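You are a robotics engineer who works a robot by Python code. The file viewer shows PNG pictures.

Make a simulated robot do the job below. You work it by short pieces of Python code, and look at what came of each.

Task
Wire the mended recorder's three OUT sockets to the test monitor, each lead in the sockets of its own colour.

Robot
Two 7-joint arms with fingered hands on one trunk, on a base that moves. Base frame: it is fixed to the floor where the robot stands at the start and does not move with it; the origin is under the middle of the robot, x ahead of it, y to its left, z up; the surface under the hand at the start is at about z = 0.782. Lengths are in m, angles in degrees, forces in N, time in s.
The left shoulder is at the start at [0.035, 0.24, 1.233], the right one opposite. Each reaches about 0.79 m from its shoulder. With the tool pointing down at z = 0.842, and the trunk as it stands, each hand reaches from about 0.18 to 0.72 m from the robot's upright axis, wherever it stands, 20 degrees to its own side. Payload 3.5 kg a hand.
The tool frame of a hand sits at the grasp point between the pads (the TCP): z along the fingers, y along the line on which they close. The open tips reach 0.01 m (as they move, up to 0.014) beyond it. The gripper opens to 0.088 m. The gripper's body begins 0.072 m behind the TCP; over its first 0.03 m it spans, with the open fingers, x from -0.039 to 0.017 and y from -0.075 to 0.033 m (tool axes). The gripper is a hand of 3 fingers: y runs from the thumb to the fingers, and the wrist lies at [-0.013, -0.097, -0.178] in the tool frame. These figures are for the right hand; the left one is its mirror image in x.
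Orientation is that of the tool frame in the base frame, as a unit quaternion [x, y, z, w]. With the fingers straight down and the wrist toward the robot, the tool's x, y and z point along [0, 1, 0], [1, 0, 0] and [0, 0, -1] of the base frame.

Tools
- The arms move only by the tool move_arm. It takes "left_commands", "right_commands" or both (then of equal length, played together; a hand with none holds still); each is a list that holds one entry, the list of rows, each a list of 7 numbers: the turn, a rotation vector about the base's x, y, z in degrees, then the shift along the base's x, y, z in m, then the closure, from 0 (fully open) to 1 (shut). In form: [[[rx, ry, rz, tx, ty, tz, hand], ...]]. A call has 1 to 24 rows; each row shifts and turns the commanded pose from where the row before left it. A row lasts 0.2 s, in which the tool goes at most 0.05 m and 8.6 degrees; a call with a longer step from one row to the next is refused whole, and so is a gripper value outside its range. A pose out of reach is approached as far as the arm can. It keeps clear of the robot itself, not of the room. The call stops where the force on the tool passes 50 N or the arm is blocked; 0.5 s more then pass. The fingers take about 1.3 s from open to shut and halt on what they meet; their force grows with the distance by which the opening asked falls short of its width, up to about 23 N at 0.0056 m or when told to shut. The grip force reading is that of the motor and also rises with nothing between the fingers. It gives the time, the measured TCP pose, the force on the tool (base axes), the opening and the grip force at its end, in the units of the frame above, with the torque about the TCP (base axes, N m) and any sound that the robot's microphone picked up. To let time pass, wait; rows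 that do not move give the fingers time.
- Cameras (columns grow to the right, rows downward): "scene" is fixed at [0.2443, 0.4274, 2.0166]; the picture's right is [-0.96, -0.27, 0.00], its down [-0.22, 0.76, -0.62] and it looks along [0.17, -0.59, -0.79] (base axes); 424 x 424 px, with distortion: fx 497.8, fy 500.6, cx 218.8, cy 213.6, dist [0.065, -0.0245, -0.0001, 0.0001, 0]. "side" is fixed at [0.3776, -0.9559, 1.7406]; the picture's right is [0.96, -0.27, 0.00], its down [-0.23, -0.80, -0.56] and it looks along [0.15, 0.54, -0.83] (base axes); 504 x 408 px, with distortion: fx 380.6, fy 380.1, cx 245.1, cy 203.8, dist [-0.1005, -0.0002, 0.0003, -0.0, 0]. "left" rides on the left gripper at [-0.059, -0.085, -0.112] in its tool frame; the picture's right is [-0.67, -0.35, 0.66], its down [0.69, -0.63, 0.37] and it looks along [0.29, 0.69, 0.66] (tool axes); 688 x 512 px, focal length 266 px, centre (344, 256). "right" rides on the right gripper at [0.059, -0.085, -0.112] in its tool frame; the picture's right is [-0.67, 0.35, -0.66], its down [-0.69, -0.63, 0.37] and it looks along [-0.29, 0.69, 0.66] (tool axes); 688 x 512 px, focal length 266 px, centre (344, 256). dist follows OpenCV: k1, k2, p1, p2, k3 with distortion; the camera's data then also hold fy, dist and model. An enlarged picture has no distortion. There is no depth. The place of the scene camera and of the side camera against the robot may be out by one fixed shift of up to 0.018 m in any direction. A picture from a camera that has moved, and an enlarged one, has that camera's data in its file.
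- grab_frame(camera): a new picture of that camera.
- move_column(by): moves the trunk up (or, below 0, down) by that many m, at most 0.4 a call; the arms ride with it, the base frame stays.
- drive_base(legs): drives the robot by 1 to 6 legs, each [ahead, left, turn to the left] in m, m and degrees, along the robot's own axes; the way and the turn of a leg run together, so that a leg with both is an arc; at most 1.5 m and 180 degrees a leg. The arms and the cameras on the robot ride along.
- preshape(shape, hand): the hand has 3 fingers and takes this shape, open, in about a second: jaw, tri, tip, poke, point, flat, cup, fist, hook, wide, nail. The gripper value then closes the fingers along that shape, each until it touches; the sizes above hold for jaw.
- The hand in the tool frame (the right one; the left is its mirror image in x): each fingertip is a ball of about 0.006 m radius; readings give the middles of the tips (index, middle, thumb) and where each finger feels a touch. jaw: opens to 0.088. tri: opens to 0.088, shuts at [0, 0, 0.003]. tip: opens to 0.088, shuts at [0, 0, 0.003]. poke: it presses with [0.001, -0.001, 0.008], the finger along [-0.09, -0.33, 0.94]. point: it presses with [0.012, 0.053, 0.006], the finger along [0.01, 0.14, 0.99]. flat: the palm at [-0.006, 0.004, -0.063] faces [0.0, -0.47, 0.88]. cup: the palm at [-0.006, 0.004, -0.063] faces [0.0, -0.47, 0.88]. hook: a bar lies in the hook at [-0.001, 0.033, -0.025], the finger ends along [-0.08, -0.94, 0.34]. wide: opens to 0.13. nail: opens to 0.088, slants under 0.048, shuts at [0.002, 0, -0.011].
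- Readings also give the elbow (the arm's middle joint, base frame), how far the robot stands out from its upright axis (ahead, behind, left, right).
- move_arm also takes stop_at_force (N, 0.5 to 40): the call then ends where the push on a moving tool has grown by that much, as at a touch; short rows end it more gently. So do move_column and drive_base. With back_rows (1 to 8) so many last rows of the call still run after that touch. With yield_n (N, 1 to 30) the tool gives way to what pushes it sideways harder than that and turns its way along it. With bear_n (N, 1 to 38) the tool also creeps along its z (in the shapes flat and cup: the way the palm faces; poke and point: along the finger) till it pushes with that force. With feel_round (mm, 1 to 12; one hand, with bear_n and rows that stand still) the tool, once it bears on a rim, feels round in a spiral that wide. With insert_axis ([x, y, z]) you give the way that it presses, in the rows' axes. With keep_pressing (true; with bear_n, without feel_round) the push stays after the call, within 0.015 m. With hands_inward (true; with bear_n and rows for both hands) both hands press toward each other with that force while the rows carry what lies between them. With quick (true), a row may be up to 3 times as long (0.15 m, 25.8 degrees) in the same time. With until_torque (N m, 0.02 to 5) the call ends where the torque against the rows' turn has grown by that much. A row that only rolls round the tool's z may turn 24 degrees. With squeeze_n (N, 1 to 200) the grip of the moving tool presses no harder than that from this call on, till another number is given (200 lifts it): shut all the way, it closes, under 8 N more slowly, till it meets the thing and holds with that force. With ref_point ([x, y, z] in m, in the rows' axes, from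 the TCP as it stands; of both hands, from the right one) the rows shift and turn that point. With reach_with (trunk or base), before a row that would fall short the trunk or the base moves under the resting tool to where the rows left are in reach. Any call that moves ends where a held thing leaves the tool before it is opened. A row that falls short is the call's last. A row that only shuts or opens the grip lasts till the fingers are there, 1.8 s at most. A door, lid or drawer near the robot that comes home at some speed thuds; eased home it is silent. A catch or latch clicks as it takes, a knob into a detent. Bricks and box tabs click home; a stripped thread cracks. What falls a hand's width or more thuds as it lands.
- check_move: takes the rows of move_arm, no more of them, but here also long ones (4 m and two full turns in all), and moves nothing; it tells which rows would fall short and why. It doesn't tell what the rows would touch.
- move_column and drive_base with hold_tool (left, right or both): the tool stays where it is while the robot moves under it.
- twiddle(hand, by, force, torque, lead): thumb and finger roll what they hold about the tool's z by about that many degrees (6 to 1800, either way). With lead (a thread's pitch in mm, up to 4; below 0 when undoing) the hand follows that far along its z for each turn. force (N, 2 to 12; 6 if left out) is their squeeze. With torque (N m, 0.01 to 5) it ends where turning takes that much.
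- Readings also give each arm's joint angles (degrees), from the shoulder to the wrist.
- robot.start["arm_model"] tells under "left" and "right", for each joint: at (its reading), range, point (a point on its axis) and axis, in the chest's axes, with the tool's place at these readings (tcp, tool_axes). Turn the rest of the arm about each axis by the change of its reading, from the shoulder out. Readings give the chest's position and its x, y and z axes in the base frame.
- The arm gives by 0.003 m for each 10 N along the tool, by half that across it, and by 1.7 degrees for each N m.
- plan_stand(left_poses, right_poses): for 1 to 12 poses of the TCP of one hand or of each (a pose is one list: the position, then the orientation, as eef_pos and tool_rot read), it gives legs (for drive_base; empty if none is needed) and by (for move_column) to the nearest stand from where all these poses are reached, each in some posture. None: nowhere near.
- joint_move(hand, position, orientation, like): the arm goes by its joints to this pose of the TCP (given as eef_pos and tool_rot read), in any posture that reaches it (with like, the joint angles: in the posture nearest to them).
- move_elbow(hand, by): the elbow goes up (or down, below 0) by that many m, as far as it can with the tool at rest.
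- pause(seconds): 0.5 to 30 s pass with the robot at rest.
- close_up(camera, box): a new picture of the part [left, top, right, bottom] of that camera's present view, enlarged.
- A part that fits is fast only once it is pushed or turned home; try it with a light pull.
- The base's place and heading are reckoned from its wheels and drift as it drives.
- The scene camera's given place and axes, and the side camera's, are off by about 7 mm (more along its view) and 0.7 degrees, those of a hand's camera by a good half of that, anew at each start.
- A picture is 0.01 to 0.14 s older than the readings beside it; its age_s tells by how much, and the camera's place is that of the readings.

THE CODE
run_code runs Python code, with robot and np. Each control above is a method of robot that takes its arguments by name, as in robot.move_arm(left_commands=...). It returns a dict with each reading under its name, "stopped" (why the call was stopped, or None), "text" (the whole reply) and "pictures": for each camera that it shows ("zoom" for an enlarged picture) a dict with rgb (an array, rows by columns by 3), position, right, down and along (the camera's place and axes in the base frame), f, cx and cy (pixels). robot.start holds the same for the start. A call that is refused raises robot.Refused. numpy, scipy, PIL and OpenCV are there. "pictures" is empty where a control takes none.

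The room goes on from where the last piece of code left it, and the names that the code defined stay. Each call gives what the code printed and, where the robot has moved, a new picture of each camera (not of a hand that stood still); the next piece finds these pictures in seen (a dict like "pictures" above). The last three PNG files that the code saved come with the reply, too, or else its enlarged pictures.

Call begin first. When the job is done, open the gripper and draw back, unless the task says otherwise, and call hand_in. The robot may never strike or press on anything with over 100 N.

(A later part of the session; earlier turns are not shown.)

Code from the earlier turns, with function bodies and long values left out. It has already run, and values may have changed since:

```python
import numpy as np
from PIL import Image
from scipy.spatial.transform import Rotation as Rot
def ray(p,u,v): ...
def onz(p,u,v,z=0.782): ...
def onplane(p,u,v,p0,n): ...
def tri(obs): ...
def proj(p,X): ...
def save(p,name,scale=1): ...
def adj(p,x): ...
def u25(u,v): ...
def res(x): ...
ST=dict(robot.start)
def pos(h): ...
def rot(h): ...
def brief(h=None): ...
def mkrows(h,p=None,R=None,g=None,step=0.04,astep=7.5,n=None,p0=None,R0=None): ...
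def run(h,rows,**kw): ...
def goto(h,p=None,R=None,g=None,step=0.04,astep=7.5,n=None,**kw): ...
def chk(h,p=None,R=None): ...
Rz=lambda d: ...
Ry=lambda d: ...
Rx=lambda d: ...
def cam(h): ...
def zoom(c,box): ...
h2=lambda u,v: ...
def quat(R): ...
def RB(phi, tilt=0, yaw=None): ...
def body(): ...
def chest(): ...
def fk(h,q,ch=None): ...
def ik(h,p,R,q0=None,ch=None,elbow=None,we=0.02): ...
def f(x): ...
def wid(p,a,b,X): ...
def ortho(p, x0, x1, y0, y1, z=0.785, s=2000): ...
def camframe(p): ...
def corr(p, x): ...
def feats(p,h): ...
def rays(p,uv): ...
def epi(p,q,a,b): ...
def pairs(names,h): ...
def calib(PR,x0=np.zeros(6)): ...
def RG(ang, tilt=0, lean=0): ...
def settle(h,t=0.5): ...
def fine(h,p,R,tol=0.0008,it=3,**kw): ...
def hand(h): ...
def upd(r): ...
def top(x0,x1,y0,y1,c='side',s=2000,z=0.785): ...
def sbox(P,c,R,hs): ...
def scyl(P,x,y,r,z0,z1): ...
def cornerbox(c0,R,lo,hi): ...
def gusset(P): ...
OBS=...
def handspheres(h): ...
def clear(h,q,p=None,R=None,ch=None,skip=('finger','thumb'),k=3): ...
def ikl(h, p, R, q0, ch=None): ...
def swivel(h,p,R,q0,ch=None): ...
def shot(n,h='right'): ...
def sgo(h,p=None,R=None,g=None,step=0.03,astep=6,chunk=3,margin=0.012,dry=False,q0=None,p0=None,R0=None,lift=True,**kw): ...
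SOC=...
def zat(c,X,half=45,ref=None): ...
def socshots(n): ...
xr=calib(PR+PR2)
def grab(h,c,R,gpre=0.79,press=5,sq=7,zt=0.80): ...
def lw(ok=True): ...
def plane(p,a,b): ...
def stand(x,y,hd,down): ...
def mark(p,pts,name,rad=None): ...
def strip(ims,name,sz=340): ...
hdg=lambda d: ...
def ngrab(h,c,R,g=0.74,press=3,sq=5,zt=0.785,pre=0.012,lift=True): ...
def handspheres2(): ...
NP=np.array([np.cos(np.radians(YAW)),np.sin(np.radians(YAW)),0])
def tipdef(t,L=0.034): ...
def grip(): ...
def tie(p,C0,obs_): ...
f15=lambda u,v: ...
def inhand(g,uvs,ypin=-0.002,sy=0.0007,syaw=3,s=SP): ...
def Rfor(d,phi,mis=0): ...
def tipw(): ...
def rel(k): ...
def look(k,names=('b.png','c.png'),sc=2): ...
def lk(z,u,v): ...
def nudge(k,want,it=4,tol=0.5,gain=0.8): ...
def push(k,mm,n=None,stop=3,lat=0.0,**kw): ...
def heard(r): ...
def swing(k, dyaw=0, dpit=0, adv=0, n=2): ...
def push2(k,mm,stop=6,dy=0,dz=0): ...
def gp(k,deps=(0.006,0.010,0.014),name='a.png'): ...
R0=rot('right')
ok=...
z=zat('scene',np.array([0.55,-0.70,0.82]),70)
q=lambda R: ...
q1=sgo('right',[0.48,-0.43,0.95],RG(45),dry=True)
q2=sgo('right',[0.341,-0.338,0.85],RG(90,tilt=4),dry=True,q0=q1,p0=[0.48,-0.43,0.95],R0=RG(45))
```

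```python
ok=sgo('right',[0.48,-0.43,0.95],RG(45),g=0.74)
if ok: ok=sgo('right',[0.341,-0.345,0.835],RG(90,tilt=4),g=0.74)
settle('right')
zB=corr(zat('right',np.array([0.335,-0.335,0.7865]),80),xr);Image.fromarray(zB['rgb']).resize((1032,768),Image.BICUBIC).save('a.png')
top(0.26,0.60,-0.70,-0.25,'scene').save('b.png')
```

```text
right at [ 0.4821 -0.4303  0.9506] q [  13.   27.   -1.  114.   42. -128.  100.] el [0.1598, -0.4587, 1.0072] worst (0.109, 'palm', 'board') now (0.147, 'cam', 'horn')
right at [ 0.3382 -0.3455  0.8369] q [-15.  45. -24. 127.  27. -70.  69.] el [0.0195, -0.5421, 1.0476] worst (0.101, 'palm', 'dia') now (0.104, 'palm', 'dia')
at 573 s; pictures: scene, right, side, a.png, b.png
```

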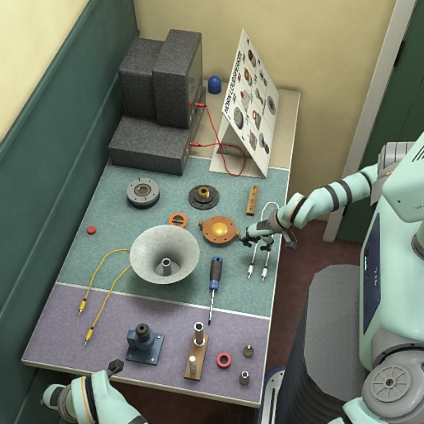

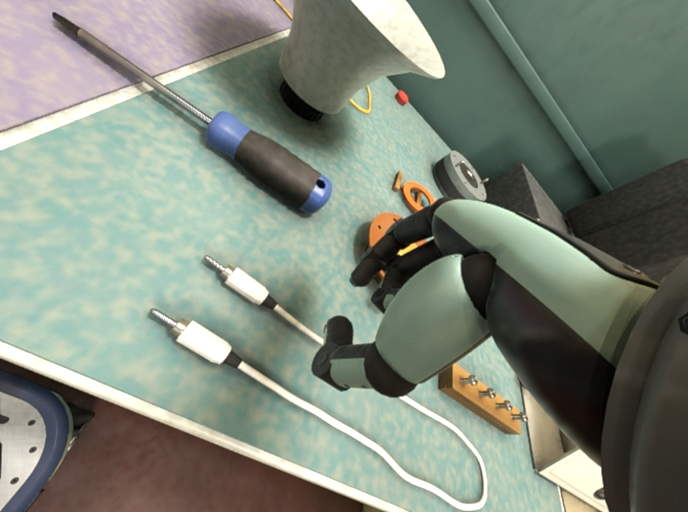

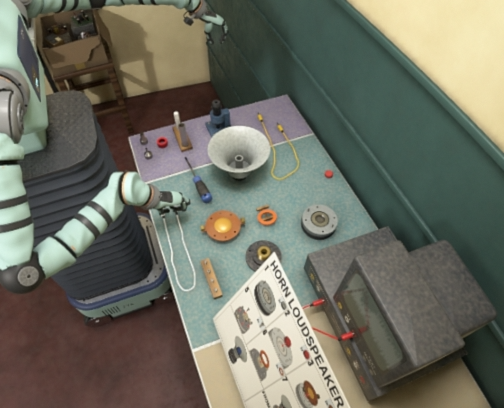

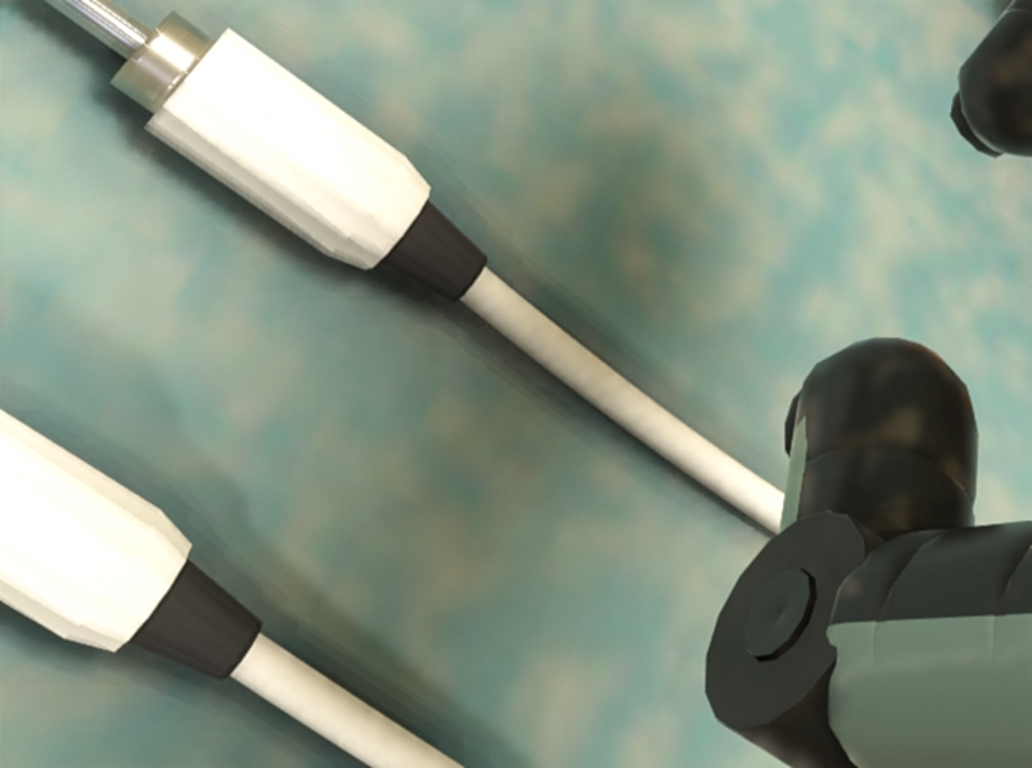

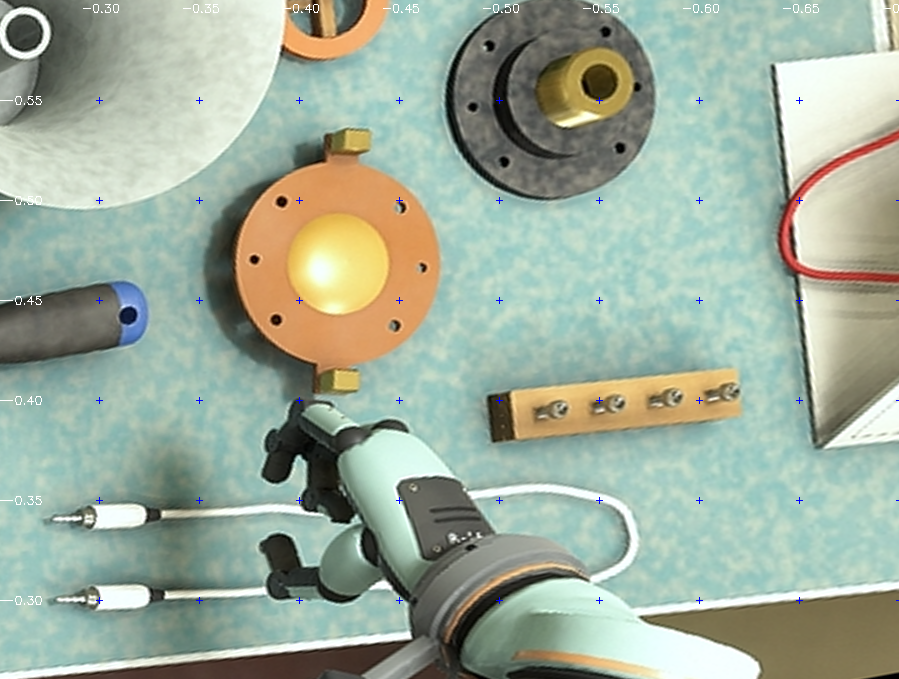

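```python
ok=sgo('right',[0.341,-0.315,0.828],RG(90,tilt=4),g=0.74,step=0.015)
settle('right')
zB=corr(zat('right',np.array([0.341,-0.303,0.7865]),70),xr);Image.fromarray(zB['rgb']).resize((1032,768),Image.BICUBIC).save('a.png')
```

```text
right at [ 0.3437 -0.3139  0.828 ] q [-13.  40. -27. 125.  22. -72.  70.] el [0.0233, -0.5202, 1.028] worst (0.102, 'palm', 'dia') now (0.102, 'palm', 'dia')
at 574 s; pictures: scene, right, side, a.png
```

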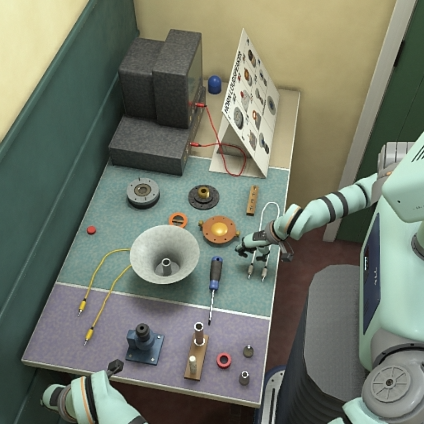

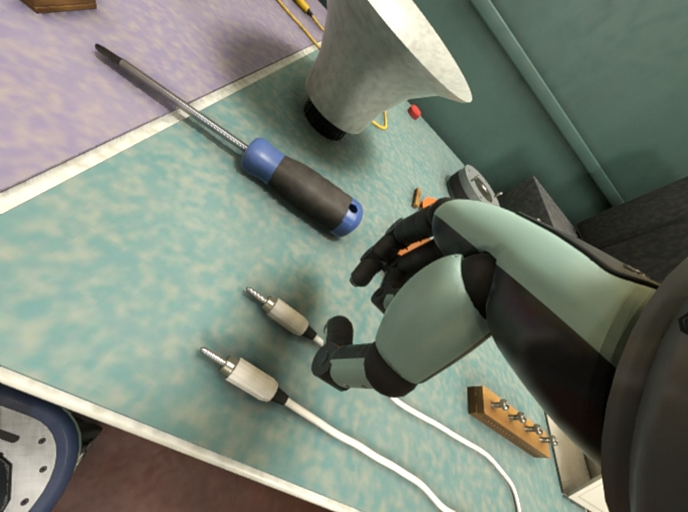

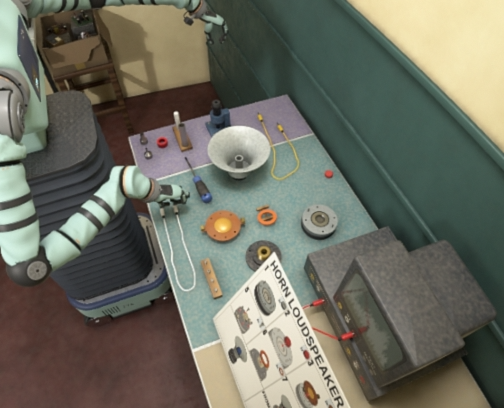

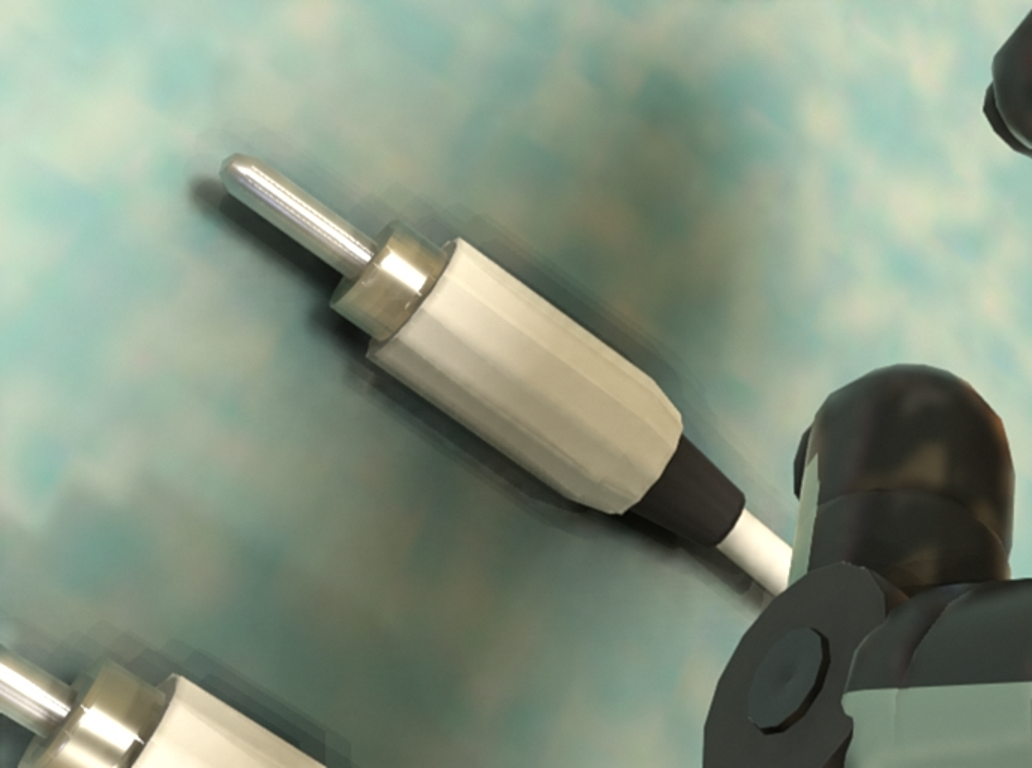

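```python
T=onz(zB,*f15(226,167),.7865);B=onz(zB,*f15(731,527),.7865);u=(T-B);L=np.linalg.norm(u);u/=L
print(T,B,L,hdg(u))
T=(T+B)/2+u*0.02625
c=T-0.034*u
ngrab('right',c,RG(hdg(u),tilt=4),pre=0.015)
```

```text
[ 0.3407 -0.2725  0.7865] [ 0.3427 -0.3257  0.7865] 0.053200967480644686 92.17583590736655
right at [ 0.3421 -0.3093  0.7984] q [-12.  39. -30. 119.  19. -66.  67.] el [0.0226, -0.5177, 1.0225] worst (0.077, 'palm', 'table') now (0.077, 'palm', 'table')
fine err [-0.1819 -0.5504 -1.8   ]
stopped: stopped in row 4 (right hand): the force on the tool changed by as much as was asked; the commanded pose now lies on the row's line, as far along as the tool got
right p [ 0.3421 -0.306   0.7833] w 0.0227 gf 0.0 F [0.81, -0.5, 2.38] [0.1, 0.6, 1.3] 
   tips [[0.0021, 0.0181, -0.0096], [-0.007, -0.003, -0.0408], [0.0009, -0.0181, -0.0115]] 
   touch [None, None, [-0.0009, -0.0384, -0.0107]]
right p [ 0.3422 -0.3063  0.7828] w 0.0057 gf 5.3 F [1.02, -0.02, 3.62] [0.6, -0.2, 1.8] 
   tips [[0.0037, 0.0071, -0.0095], [-0.0073, -0.0026, -0.0468], [0.0019, -0.0131, -0.011]] 
   touch [[0.0002, 0.0023, -0.0062], None, [-0.0003, -0.0083, -0.0056]]
right p [ 0.3422 -0.3064  0.7931] w 0.0042 gf 7.6 F [0.2, -0.14, -0.18] [0.3, 0.8, -0.8] 
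   tips [[0.0037, 0.0071, -0.0095], [-0.0061, -0.0021, -0.0486], [0.002, -0.0122, -0.0111]] 
   touch [[-0.0001, 0.0031, -0.0046], None, [-0.0017, -0.0077, -0.0056]]
at 585 s; pictures: scene, right, side, a.png
```

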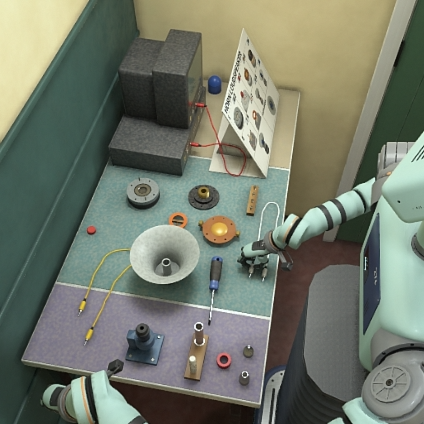

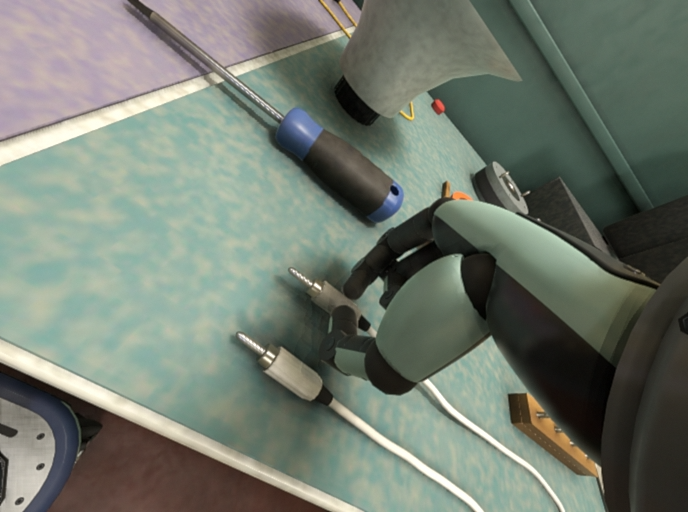

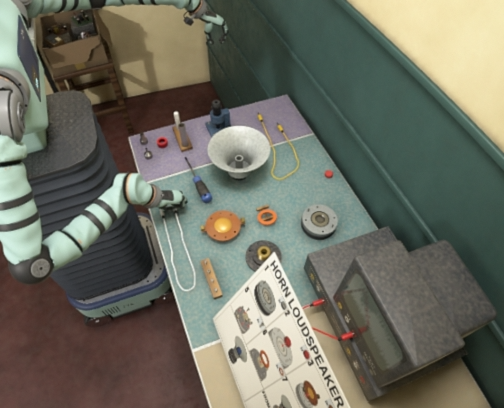

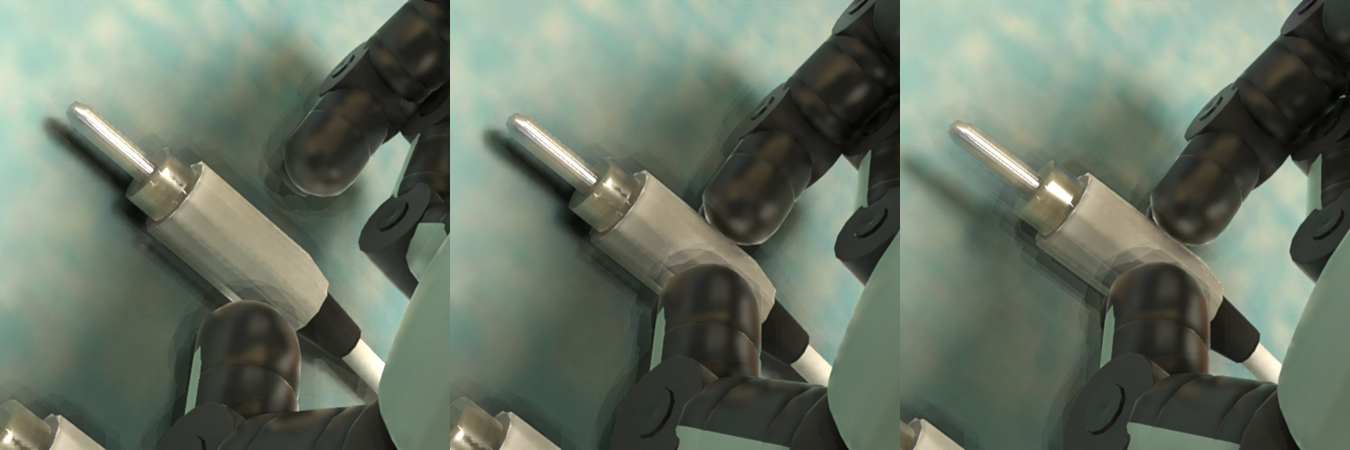

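```python
R0=rot('right');p0=pos('right')
goto('right',p0+[0.021,-0.002,-0.002],R0,step=0.005)
run('right',[[0,0,0,0,0,-0.0015,1.0]]*8,stop_at_force=1.5);hand('right')
run('right',[[0,0,0,0,0,0,0.74]]*4)
goto('right',pos('right')+[0,-0.005,0.04],R0,step=0.012);settle('right')
zB=corr(zat('right',np.array([0.362,-0.303,0.7865]),70),xr);Image.fromarray(zB['rgb']).resize((1032,768),Image.BICUBIC).save('a.png')
```

```text
stopped: stopped in row 6 (right hand): the force on the tool changed by as much as was asked; the commanded pose now lies on the row's line, as far along as the tool got
right p [ 0.3625 -0.3094  0.7825] w 0.003 gf 8.4 F None [-0.3, 0.6, 0.6] 
   tips [[0.0036, 0.0071, -0.0091], [-0.0061, -0.0021, -0.0486], [0.002, -0.0122, -0.0111]] 
   touch [[-0.0004, 0.0029, -0.0048], None, [-0.0011, -0.0077, -0.0048]]
at 592 s; pictures: scene, right, side, a.png
```

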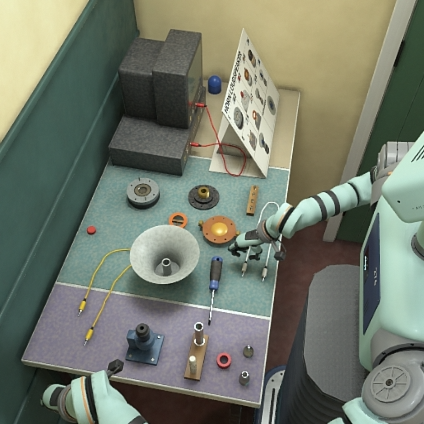

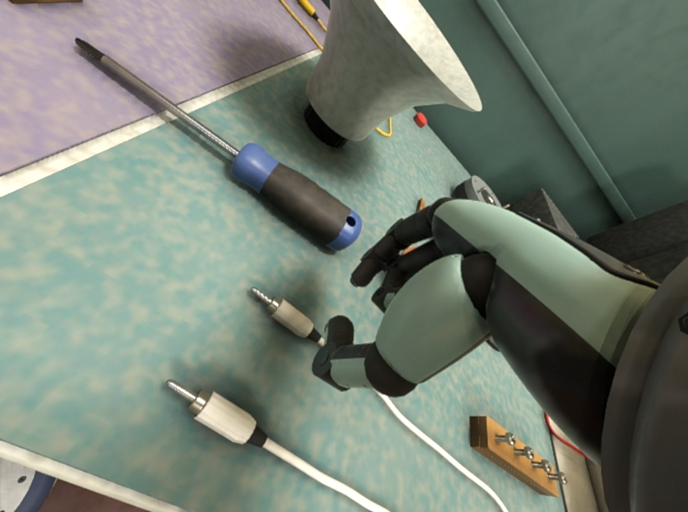

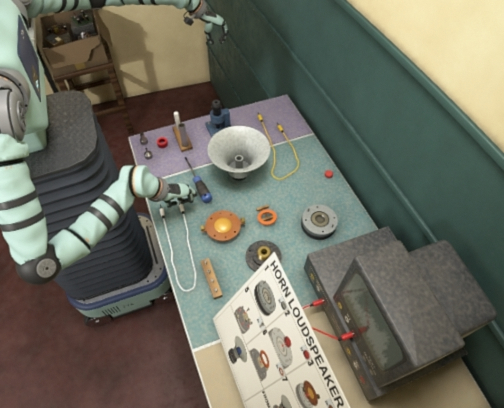

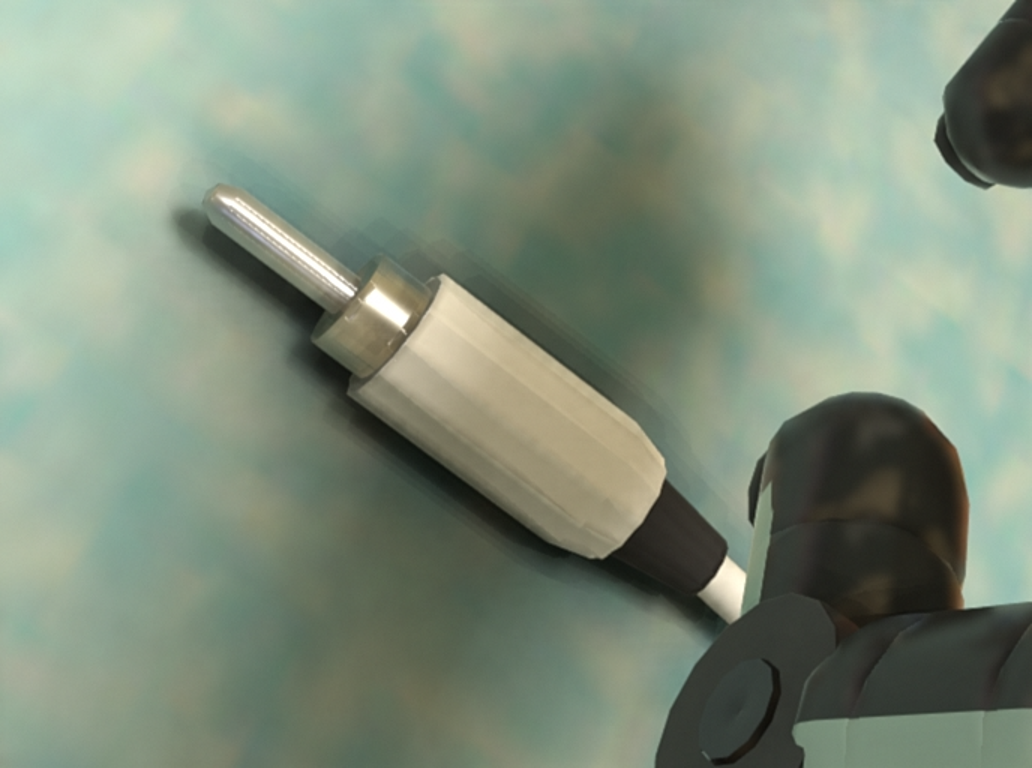

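```python
T=onz(zB,*f15(208,196),.7865);B=onz(zB,*f15(713,575),.7865);u=(T-B);L=np.linalg.norm(u);u/=L
print(T,B,L,hdg(u))
T=(T+B)/2+u*0.02625
c=T-0.0345*u
ngrab('right',c,RG(hdg(u),tilt=4),pre=0.015)
```

```text
[ 0.3572 -0.2734  0.7865] [ 0.3599 -0.3261  0.7865] 0.05273266090268568 93.01979898029295
right at [ 0.3592 -0.3078  0.7989] q [ -9.  39. -29. 117.  22. -66.  65.] el [0.0394, -0.5165, 1.02] worst (0.073, 'palm', 'dia') now (0.073, 'palm', 'dia')
fine err [ 0.8544 -0.592   0.5   ]
stopped: stopped in row 7 (right hand): the force on the tool changed by as much as was asked; the commanded pose now lies on the row's line, as far along as the tool got
right p [ 0.3603 -0.3077  0.7775] w 0.0229 gf 0.0 F [0.46, 0.23, 1.98] [1.3, 0.4, 2.0] 
   tips [[0.0014, 0.0168, -0.0113], [-0.006, -0.0022, -0.0395], [0.0016, -0.0185, -0.0107]] 
   touch [[0.0051, 0.0143, -0.0037], None, None]
right p [ 0.3587 -0.3077  0.7766] w 0.008 gf 5.0 F [1.33, 0.3, 2.29] [0.6, -1.8, 2.3] 
   tips [[0.0032, 0.008, -0.0112], [-0.007, -0.0029, -0.0427], [0.0019, -0.0121, -0.0116]] 
   touch [[0.0026, 0.0059, -0.0089], None, [0.0013, -0.0074, -0.0118]]
right p [ 0.3593 -0.3074  0.7851] w 0.006 gf 7.6 F [-0.13, 0.11, 0.0] [-0.5, -0.2, 0.6] 
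   tips [[0.0029, 0.007, -0.0109], [-0.0072, -0.0017, -0.0493], [0.002, -0.0107, -0.0134]] 
   touch [[0.0037, 0.0038, -0.0118], None, [0.0017, -0.0064, -0.0121]]
at 603 s; pictures: scene, right, side, a.png
```

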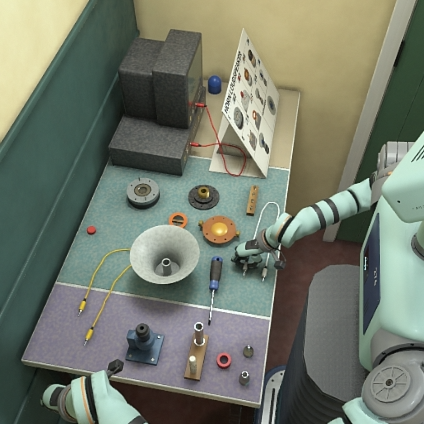

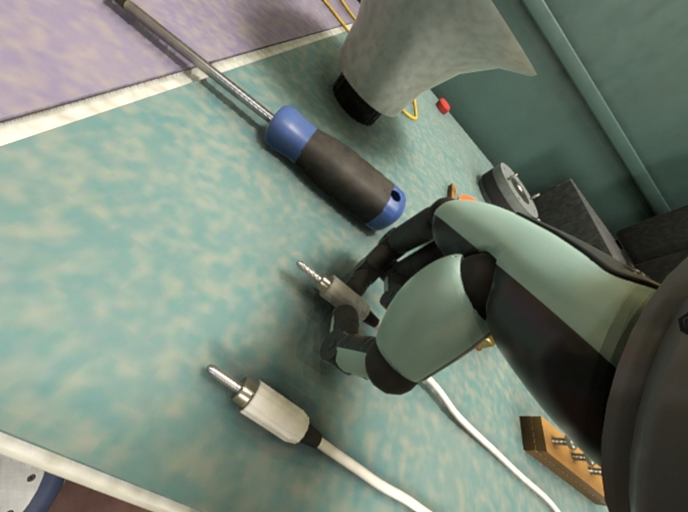

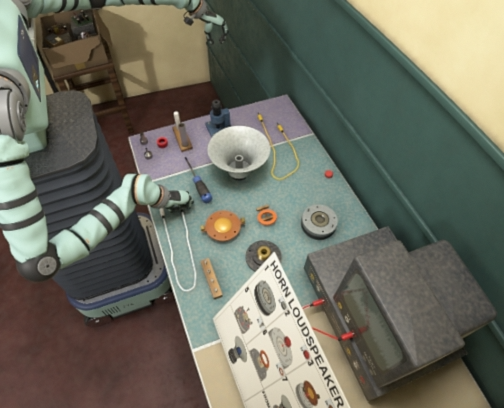

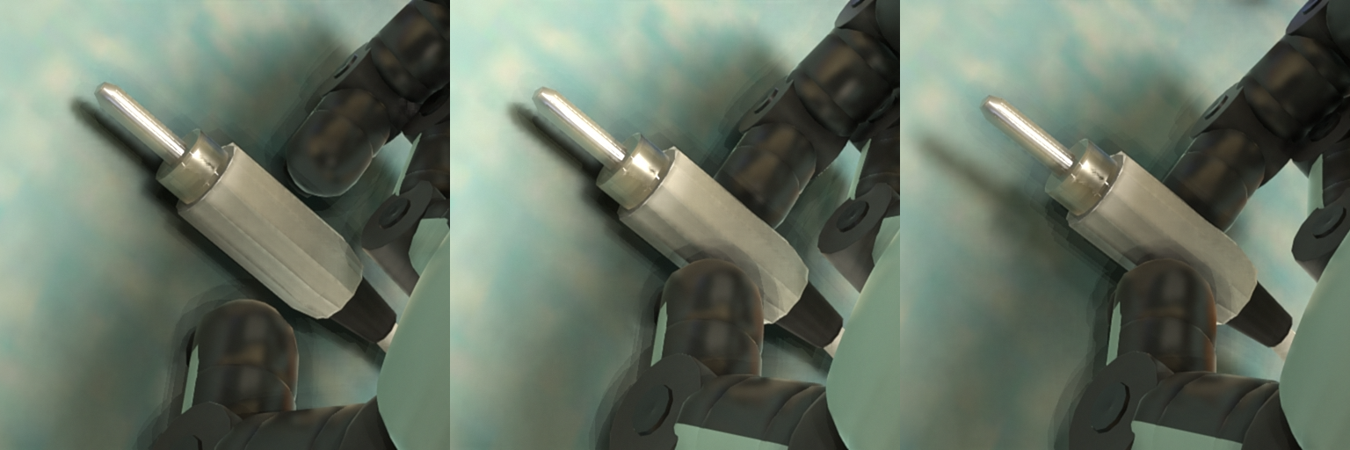

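```python
run('right',[[0,0,0,0,0,0,1.0]]*2,squeeze_n=11)
R0=rot('right')
ok=sgo('right',[0.365,-0.32,0.86],R0,step=0.015)
if ok and lw(): ok=sgo('right',[0.42,-0.37,1.0],RG(70,tilt=4),step=0.025)
hand('right')
def views(X=(0.45,-0.48,0.85),hs=110,hc=90):
    a=zat('side',np.array(X),hs)['rgb'];b=zat('scene',np.array(X),hc)['rgb']
    A=Image.fromarray(a).resize((865,700),Image.BICUBIC);B=Image.fromarray(b).resize((700,700),Image.BICUBIC)
    Image.fromarray(np.hstack([np.array(A),np.array(B)])).save('b.png')
views()
```

```text
right at [ 0.3644 -0.3212  0.8602] q [ -9.  42. -23. 128.  33. -78.  67.] el [0.0472, -0.5316, 1.0368] worst (0.071, 'palm', 'dia') now (0.109, 'palm', 'horn')
right at [ 0.4203 -0.3698  1.0001] q [   6.   40.   -5.  136.   63. -126.   97.] el [0.1243, -0.5211, 1.0333] worst (0.116, 'palm', 'horn') now (0.197, 'palm', 'horn')
right p [ 0.4203 -0.3698  1.0001] w 0.0053 gf 10.4 F None [0.2, 0.3, 0.2] 
   tips [[0.0035, 0.0063, -0.011], [-0.0072, -0.0017, -0.0493], [0.002, -0.0107, -0.0134]] 
   touch [[0.0033, 0.0038, -0.0107], None, [0.0014, -0.0068, -0.012]]
at 608 s; pictures: scene, right, side, b.png
```

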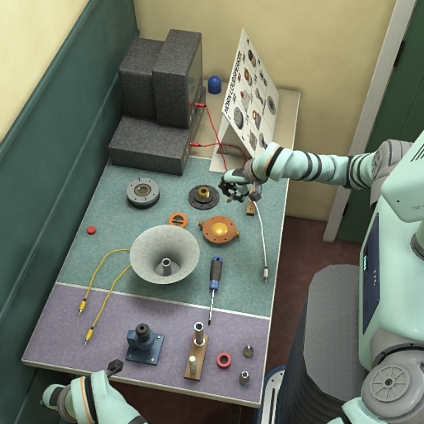

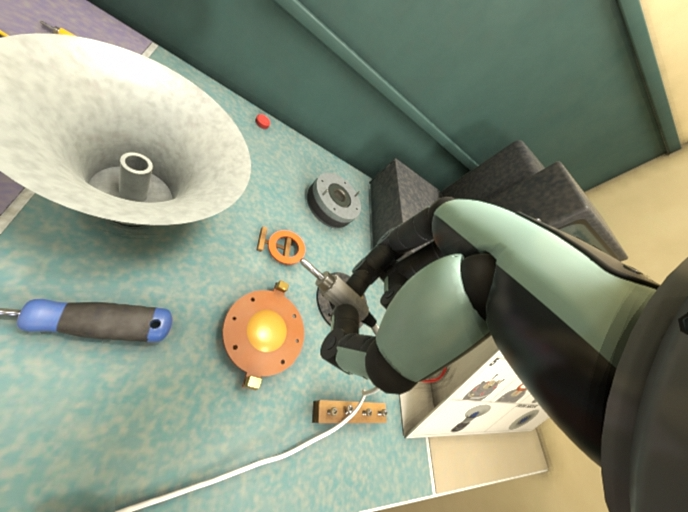

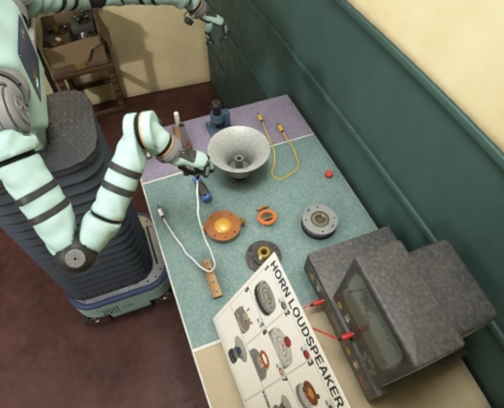

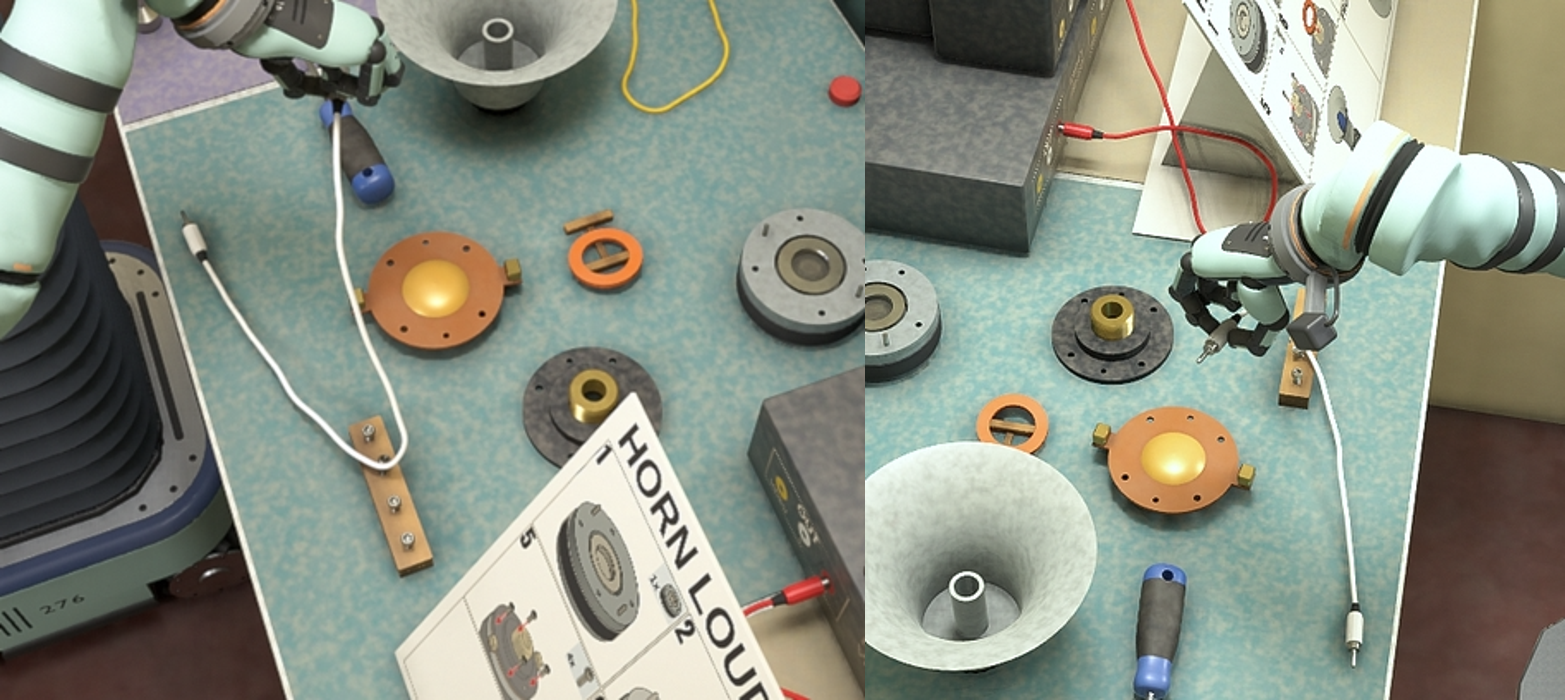

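```python
ok=sgo('right',[0.52,-0.45,1.10],RG(40,tilt=4),step=0.025)
if ok and lw(): ok=sgo('right',[0.605,-0.54,1.04],RB(10,5),step=0.025)
hand('right');views()
```

```text
right at [ 0.5201 -0.4498  1.1015] q [  34.   59.  -13.  113.   93. -147.  140.] el [0.2363, -0.5571, 1.1525] worst (0.198, 'palm', 'board') now (0.199, 'palm', 'board')
right at [ 0.605  -0.5419  1.0391] q [  48.   50.  -28.   73.   65. -137.  150.] el [0.2945, -0.504, 1.1602] worst (0.119, 'palm', 'board') now (0.119, 'palm', 'board')
right p [ 0.605  -0.5419  1.0391] w 0.0048 gf 10.7 F None [0.4, -0.3, -0.7] 
   tips [[0.0035, 0.0063, -0.011], [-0.0072, -0.0017, -0.0493], [0.0026, -0.0116, -0.0109]] 
   touch [[0.0024, 0.0037, -0.0111], None, [0.003, -0.0075, -0.0117]]
at 615 s; pictures: scene, right, side, b.png
```

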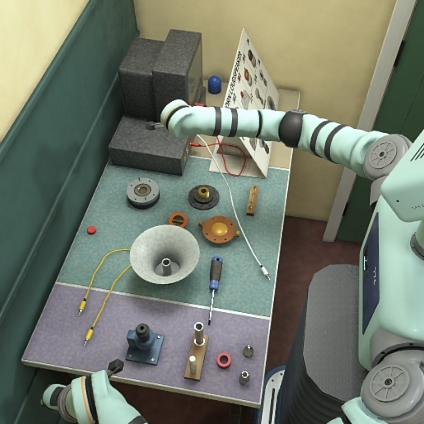

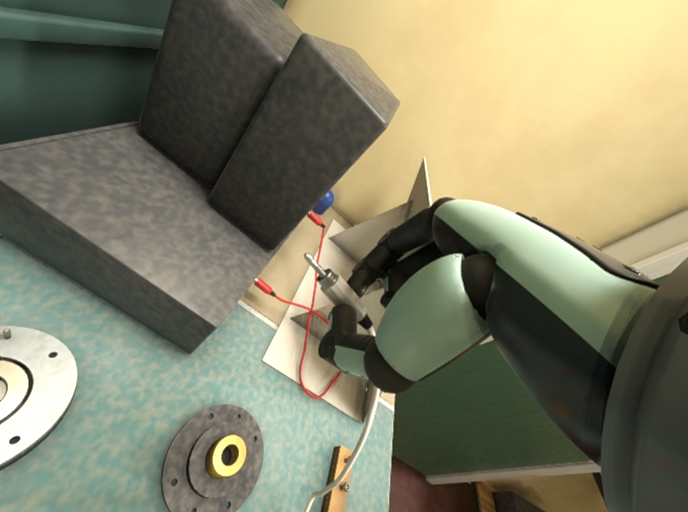

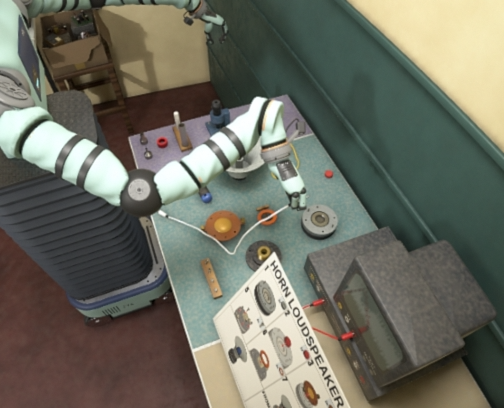

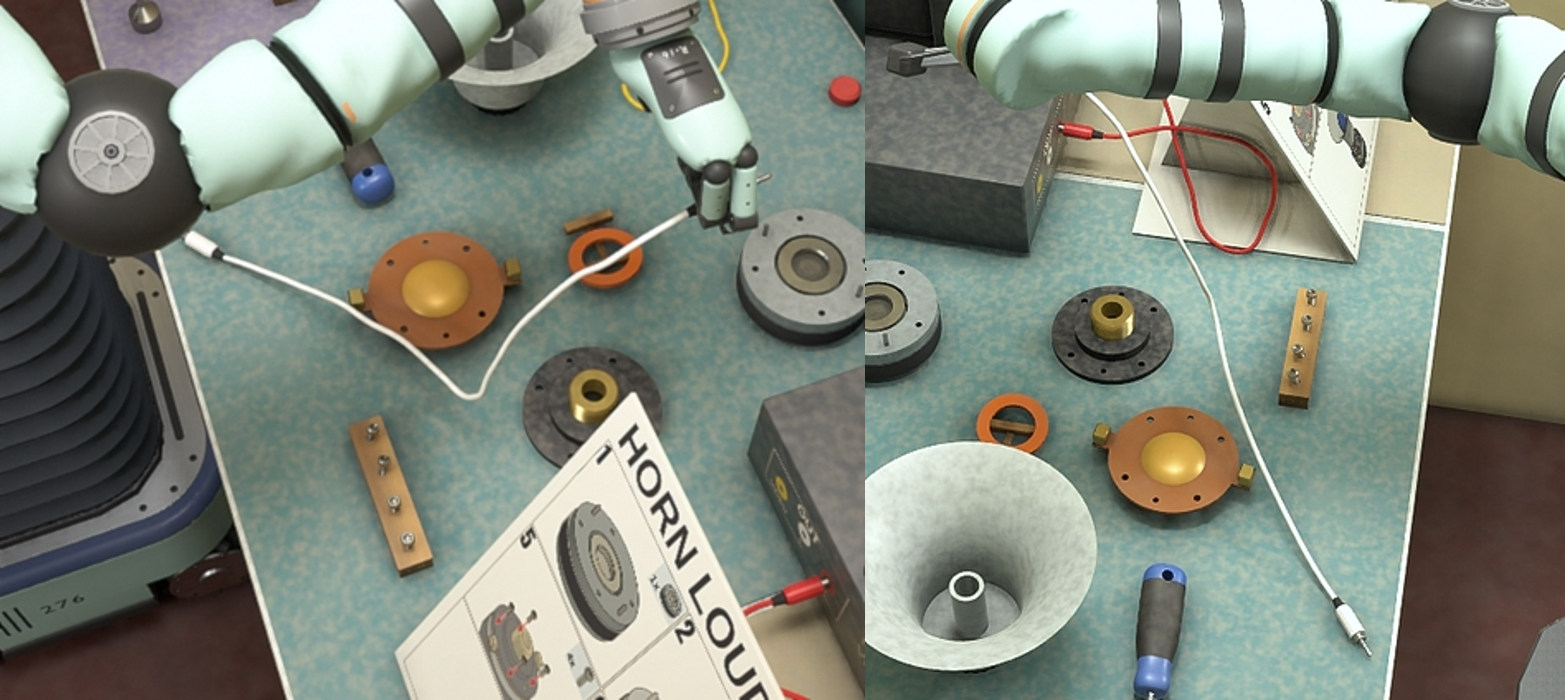

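```python
upd(robot.move_column(by=-0.11,hold_tool='both'));body();print(pos('right'),ST['right_elbow'],ST['right_joint angles'])
ok=sgo('right',[0.612,-0.605,0.975],RB(18,5),step=0.02)
if ok and lw(): ok=sgo('right',[0.606,-0.655,0.87],RB(22,3),step=0.02)
settle('right');hand('right');views()
g1=corr(zoom('right',[275,240,390,326]),xr);Image.fromarray(g1['rgb']).resize((1032,768),Image.BICUBIC).save('a.png')
```

```text
base [0.0104, -0.1014, 5.4] chest [0.0293, -0.098, 1.1541] tilt 7.9 travel [-0.229, 0.225] out [0.664, 0.245, 0.516, 0.54]
[ 0.6066 -0.5429  1.0396] [0.3177, -0.5405, 1.1215] [61.8, 66.1, -33.0, 85.0, 103.3, -164.1, 173.3]
right at [ 0.6078 -0.6047  0.9758] q [  54.   68.  -37.   81.   73. -135.  151.] el [0.2996, -0.5537, 1.0965] worst (0.057, 'palm', 'board') now (0.057, 'palm', 'board')
right at [ 0.6108 -0.6545  0.8702] q [  49.   62.  -45.   66.   53. -111.  143.] el [0.2953, -0.5418, 1.0605] worst (0.049, 'palm', 'board') now (0.058, 'palm', 'rec')
right p [ 0.6107 -0.6544  0.8703] w 0.0048 gf 11.3 F [-0.34, -0.12, -0.15] [-0.3, 0.6, -1.5] 
   tips [[0.0066, 0.0063, -0.0101], [-0.0072, -0.0017, -0.0493], [0.0023, -0.0099, -0.0127]] 
   touch [[0.0051, 0.0031, -0.0105], None, [0.0034, -0.0069, -0.0125]]
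at 622 s; pictures: scene, right, side, b.png, a.png
```

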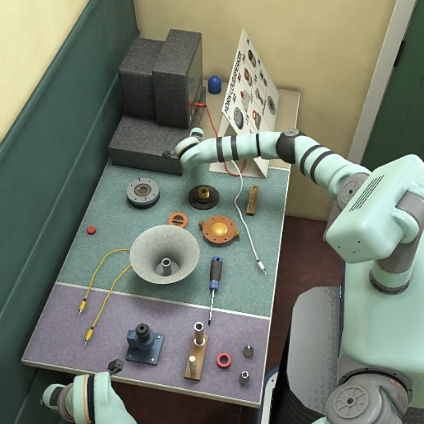

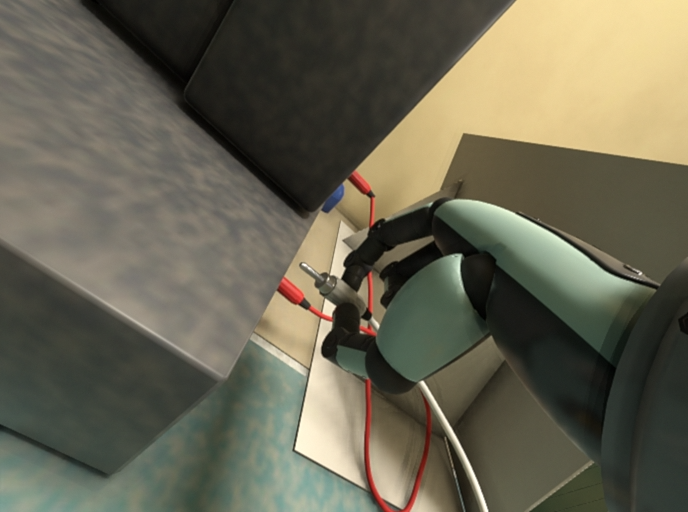

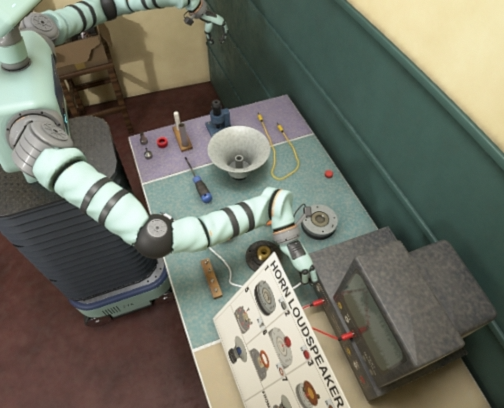

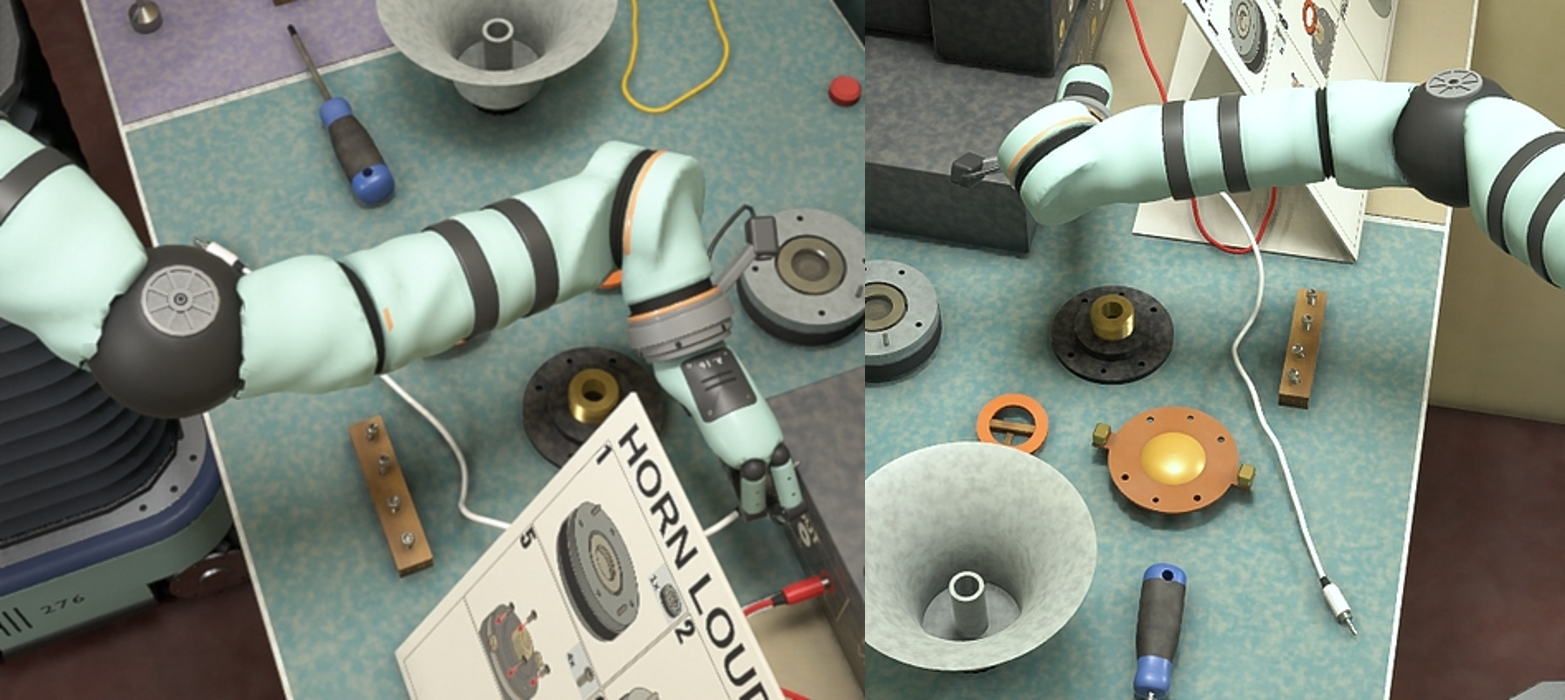

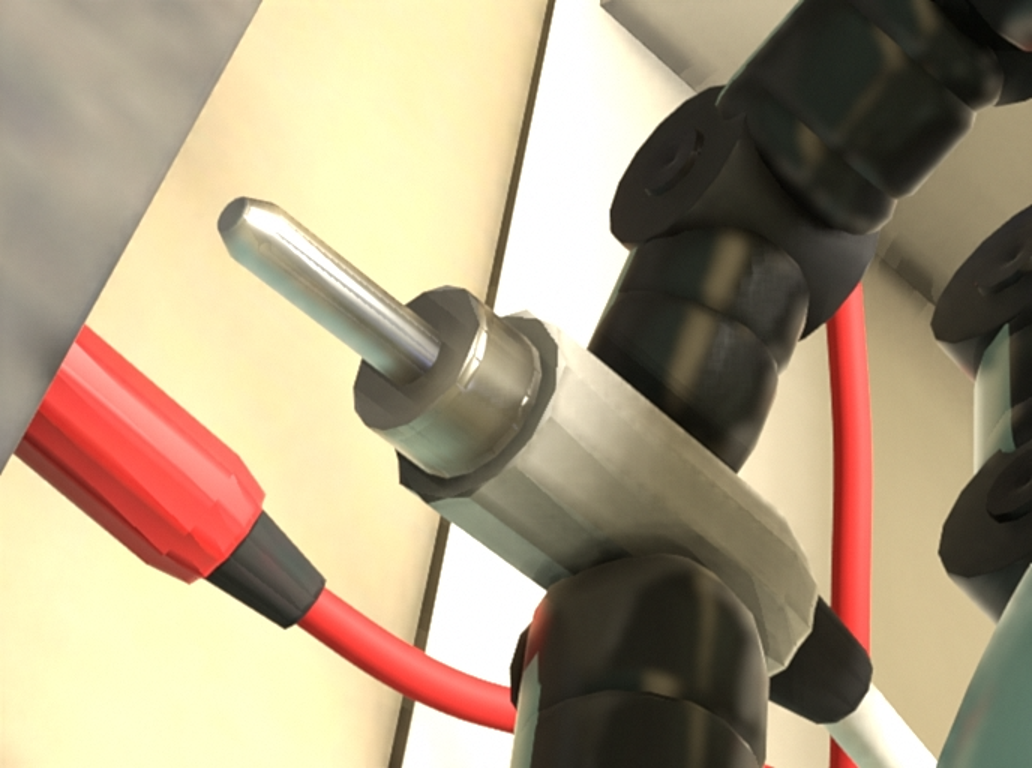

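```python
tipT,dT=inhand(g1,[f15(234,216),f15(415,356),f15(477,406),f15(793,635),f15(849,696)],syaw=15)
dw=rot('right')@dT;print('world dir',hdg(dw),np.degrees(np.arcsin(dw[2])),'rel',rel('ow'))
def look2(X,name='b.png'):
    SOC['_']=np.array(X)+0.005*NP;r=look('_',names=(name,));del SOC['_'];return r
LZ=look2(tipw())
```

```text
tip [ 0.0346 -0.008  -0.0136] pitch -7.0 yaw -11.3 res [-2.1 -1.4  2.7  1.9  1.9  0.5 -7.  -1.9  4.6  1.   0.7 -0.8]
world dir 18.18471135304866 5.378716340069719 rel [-1.2115 28.6742 58.7937]
at 622 s; pictures: b.png
```

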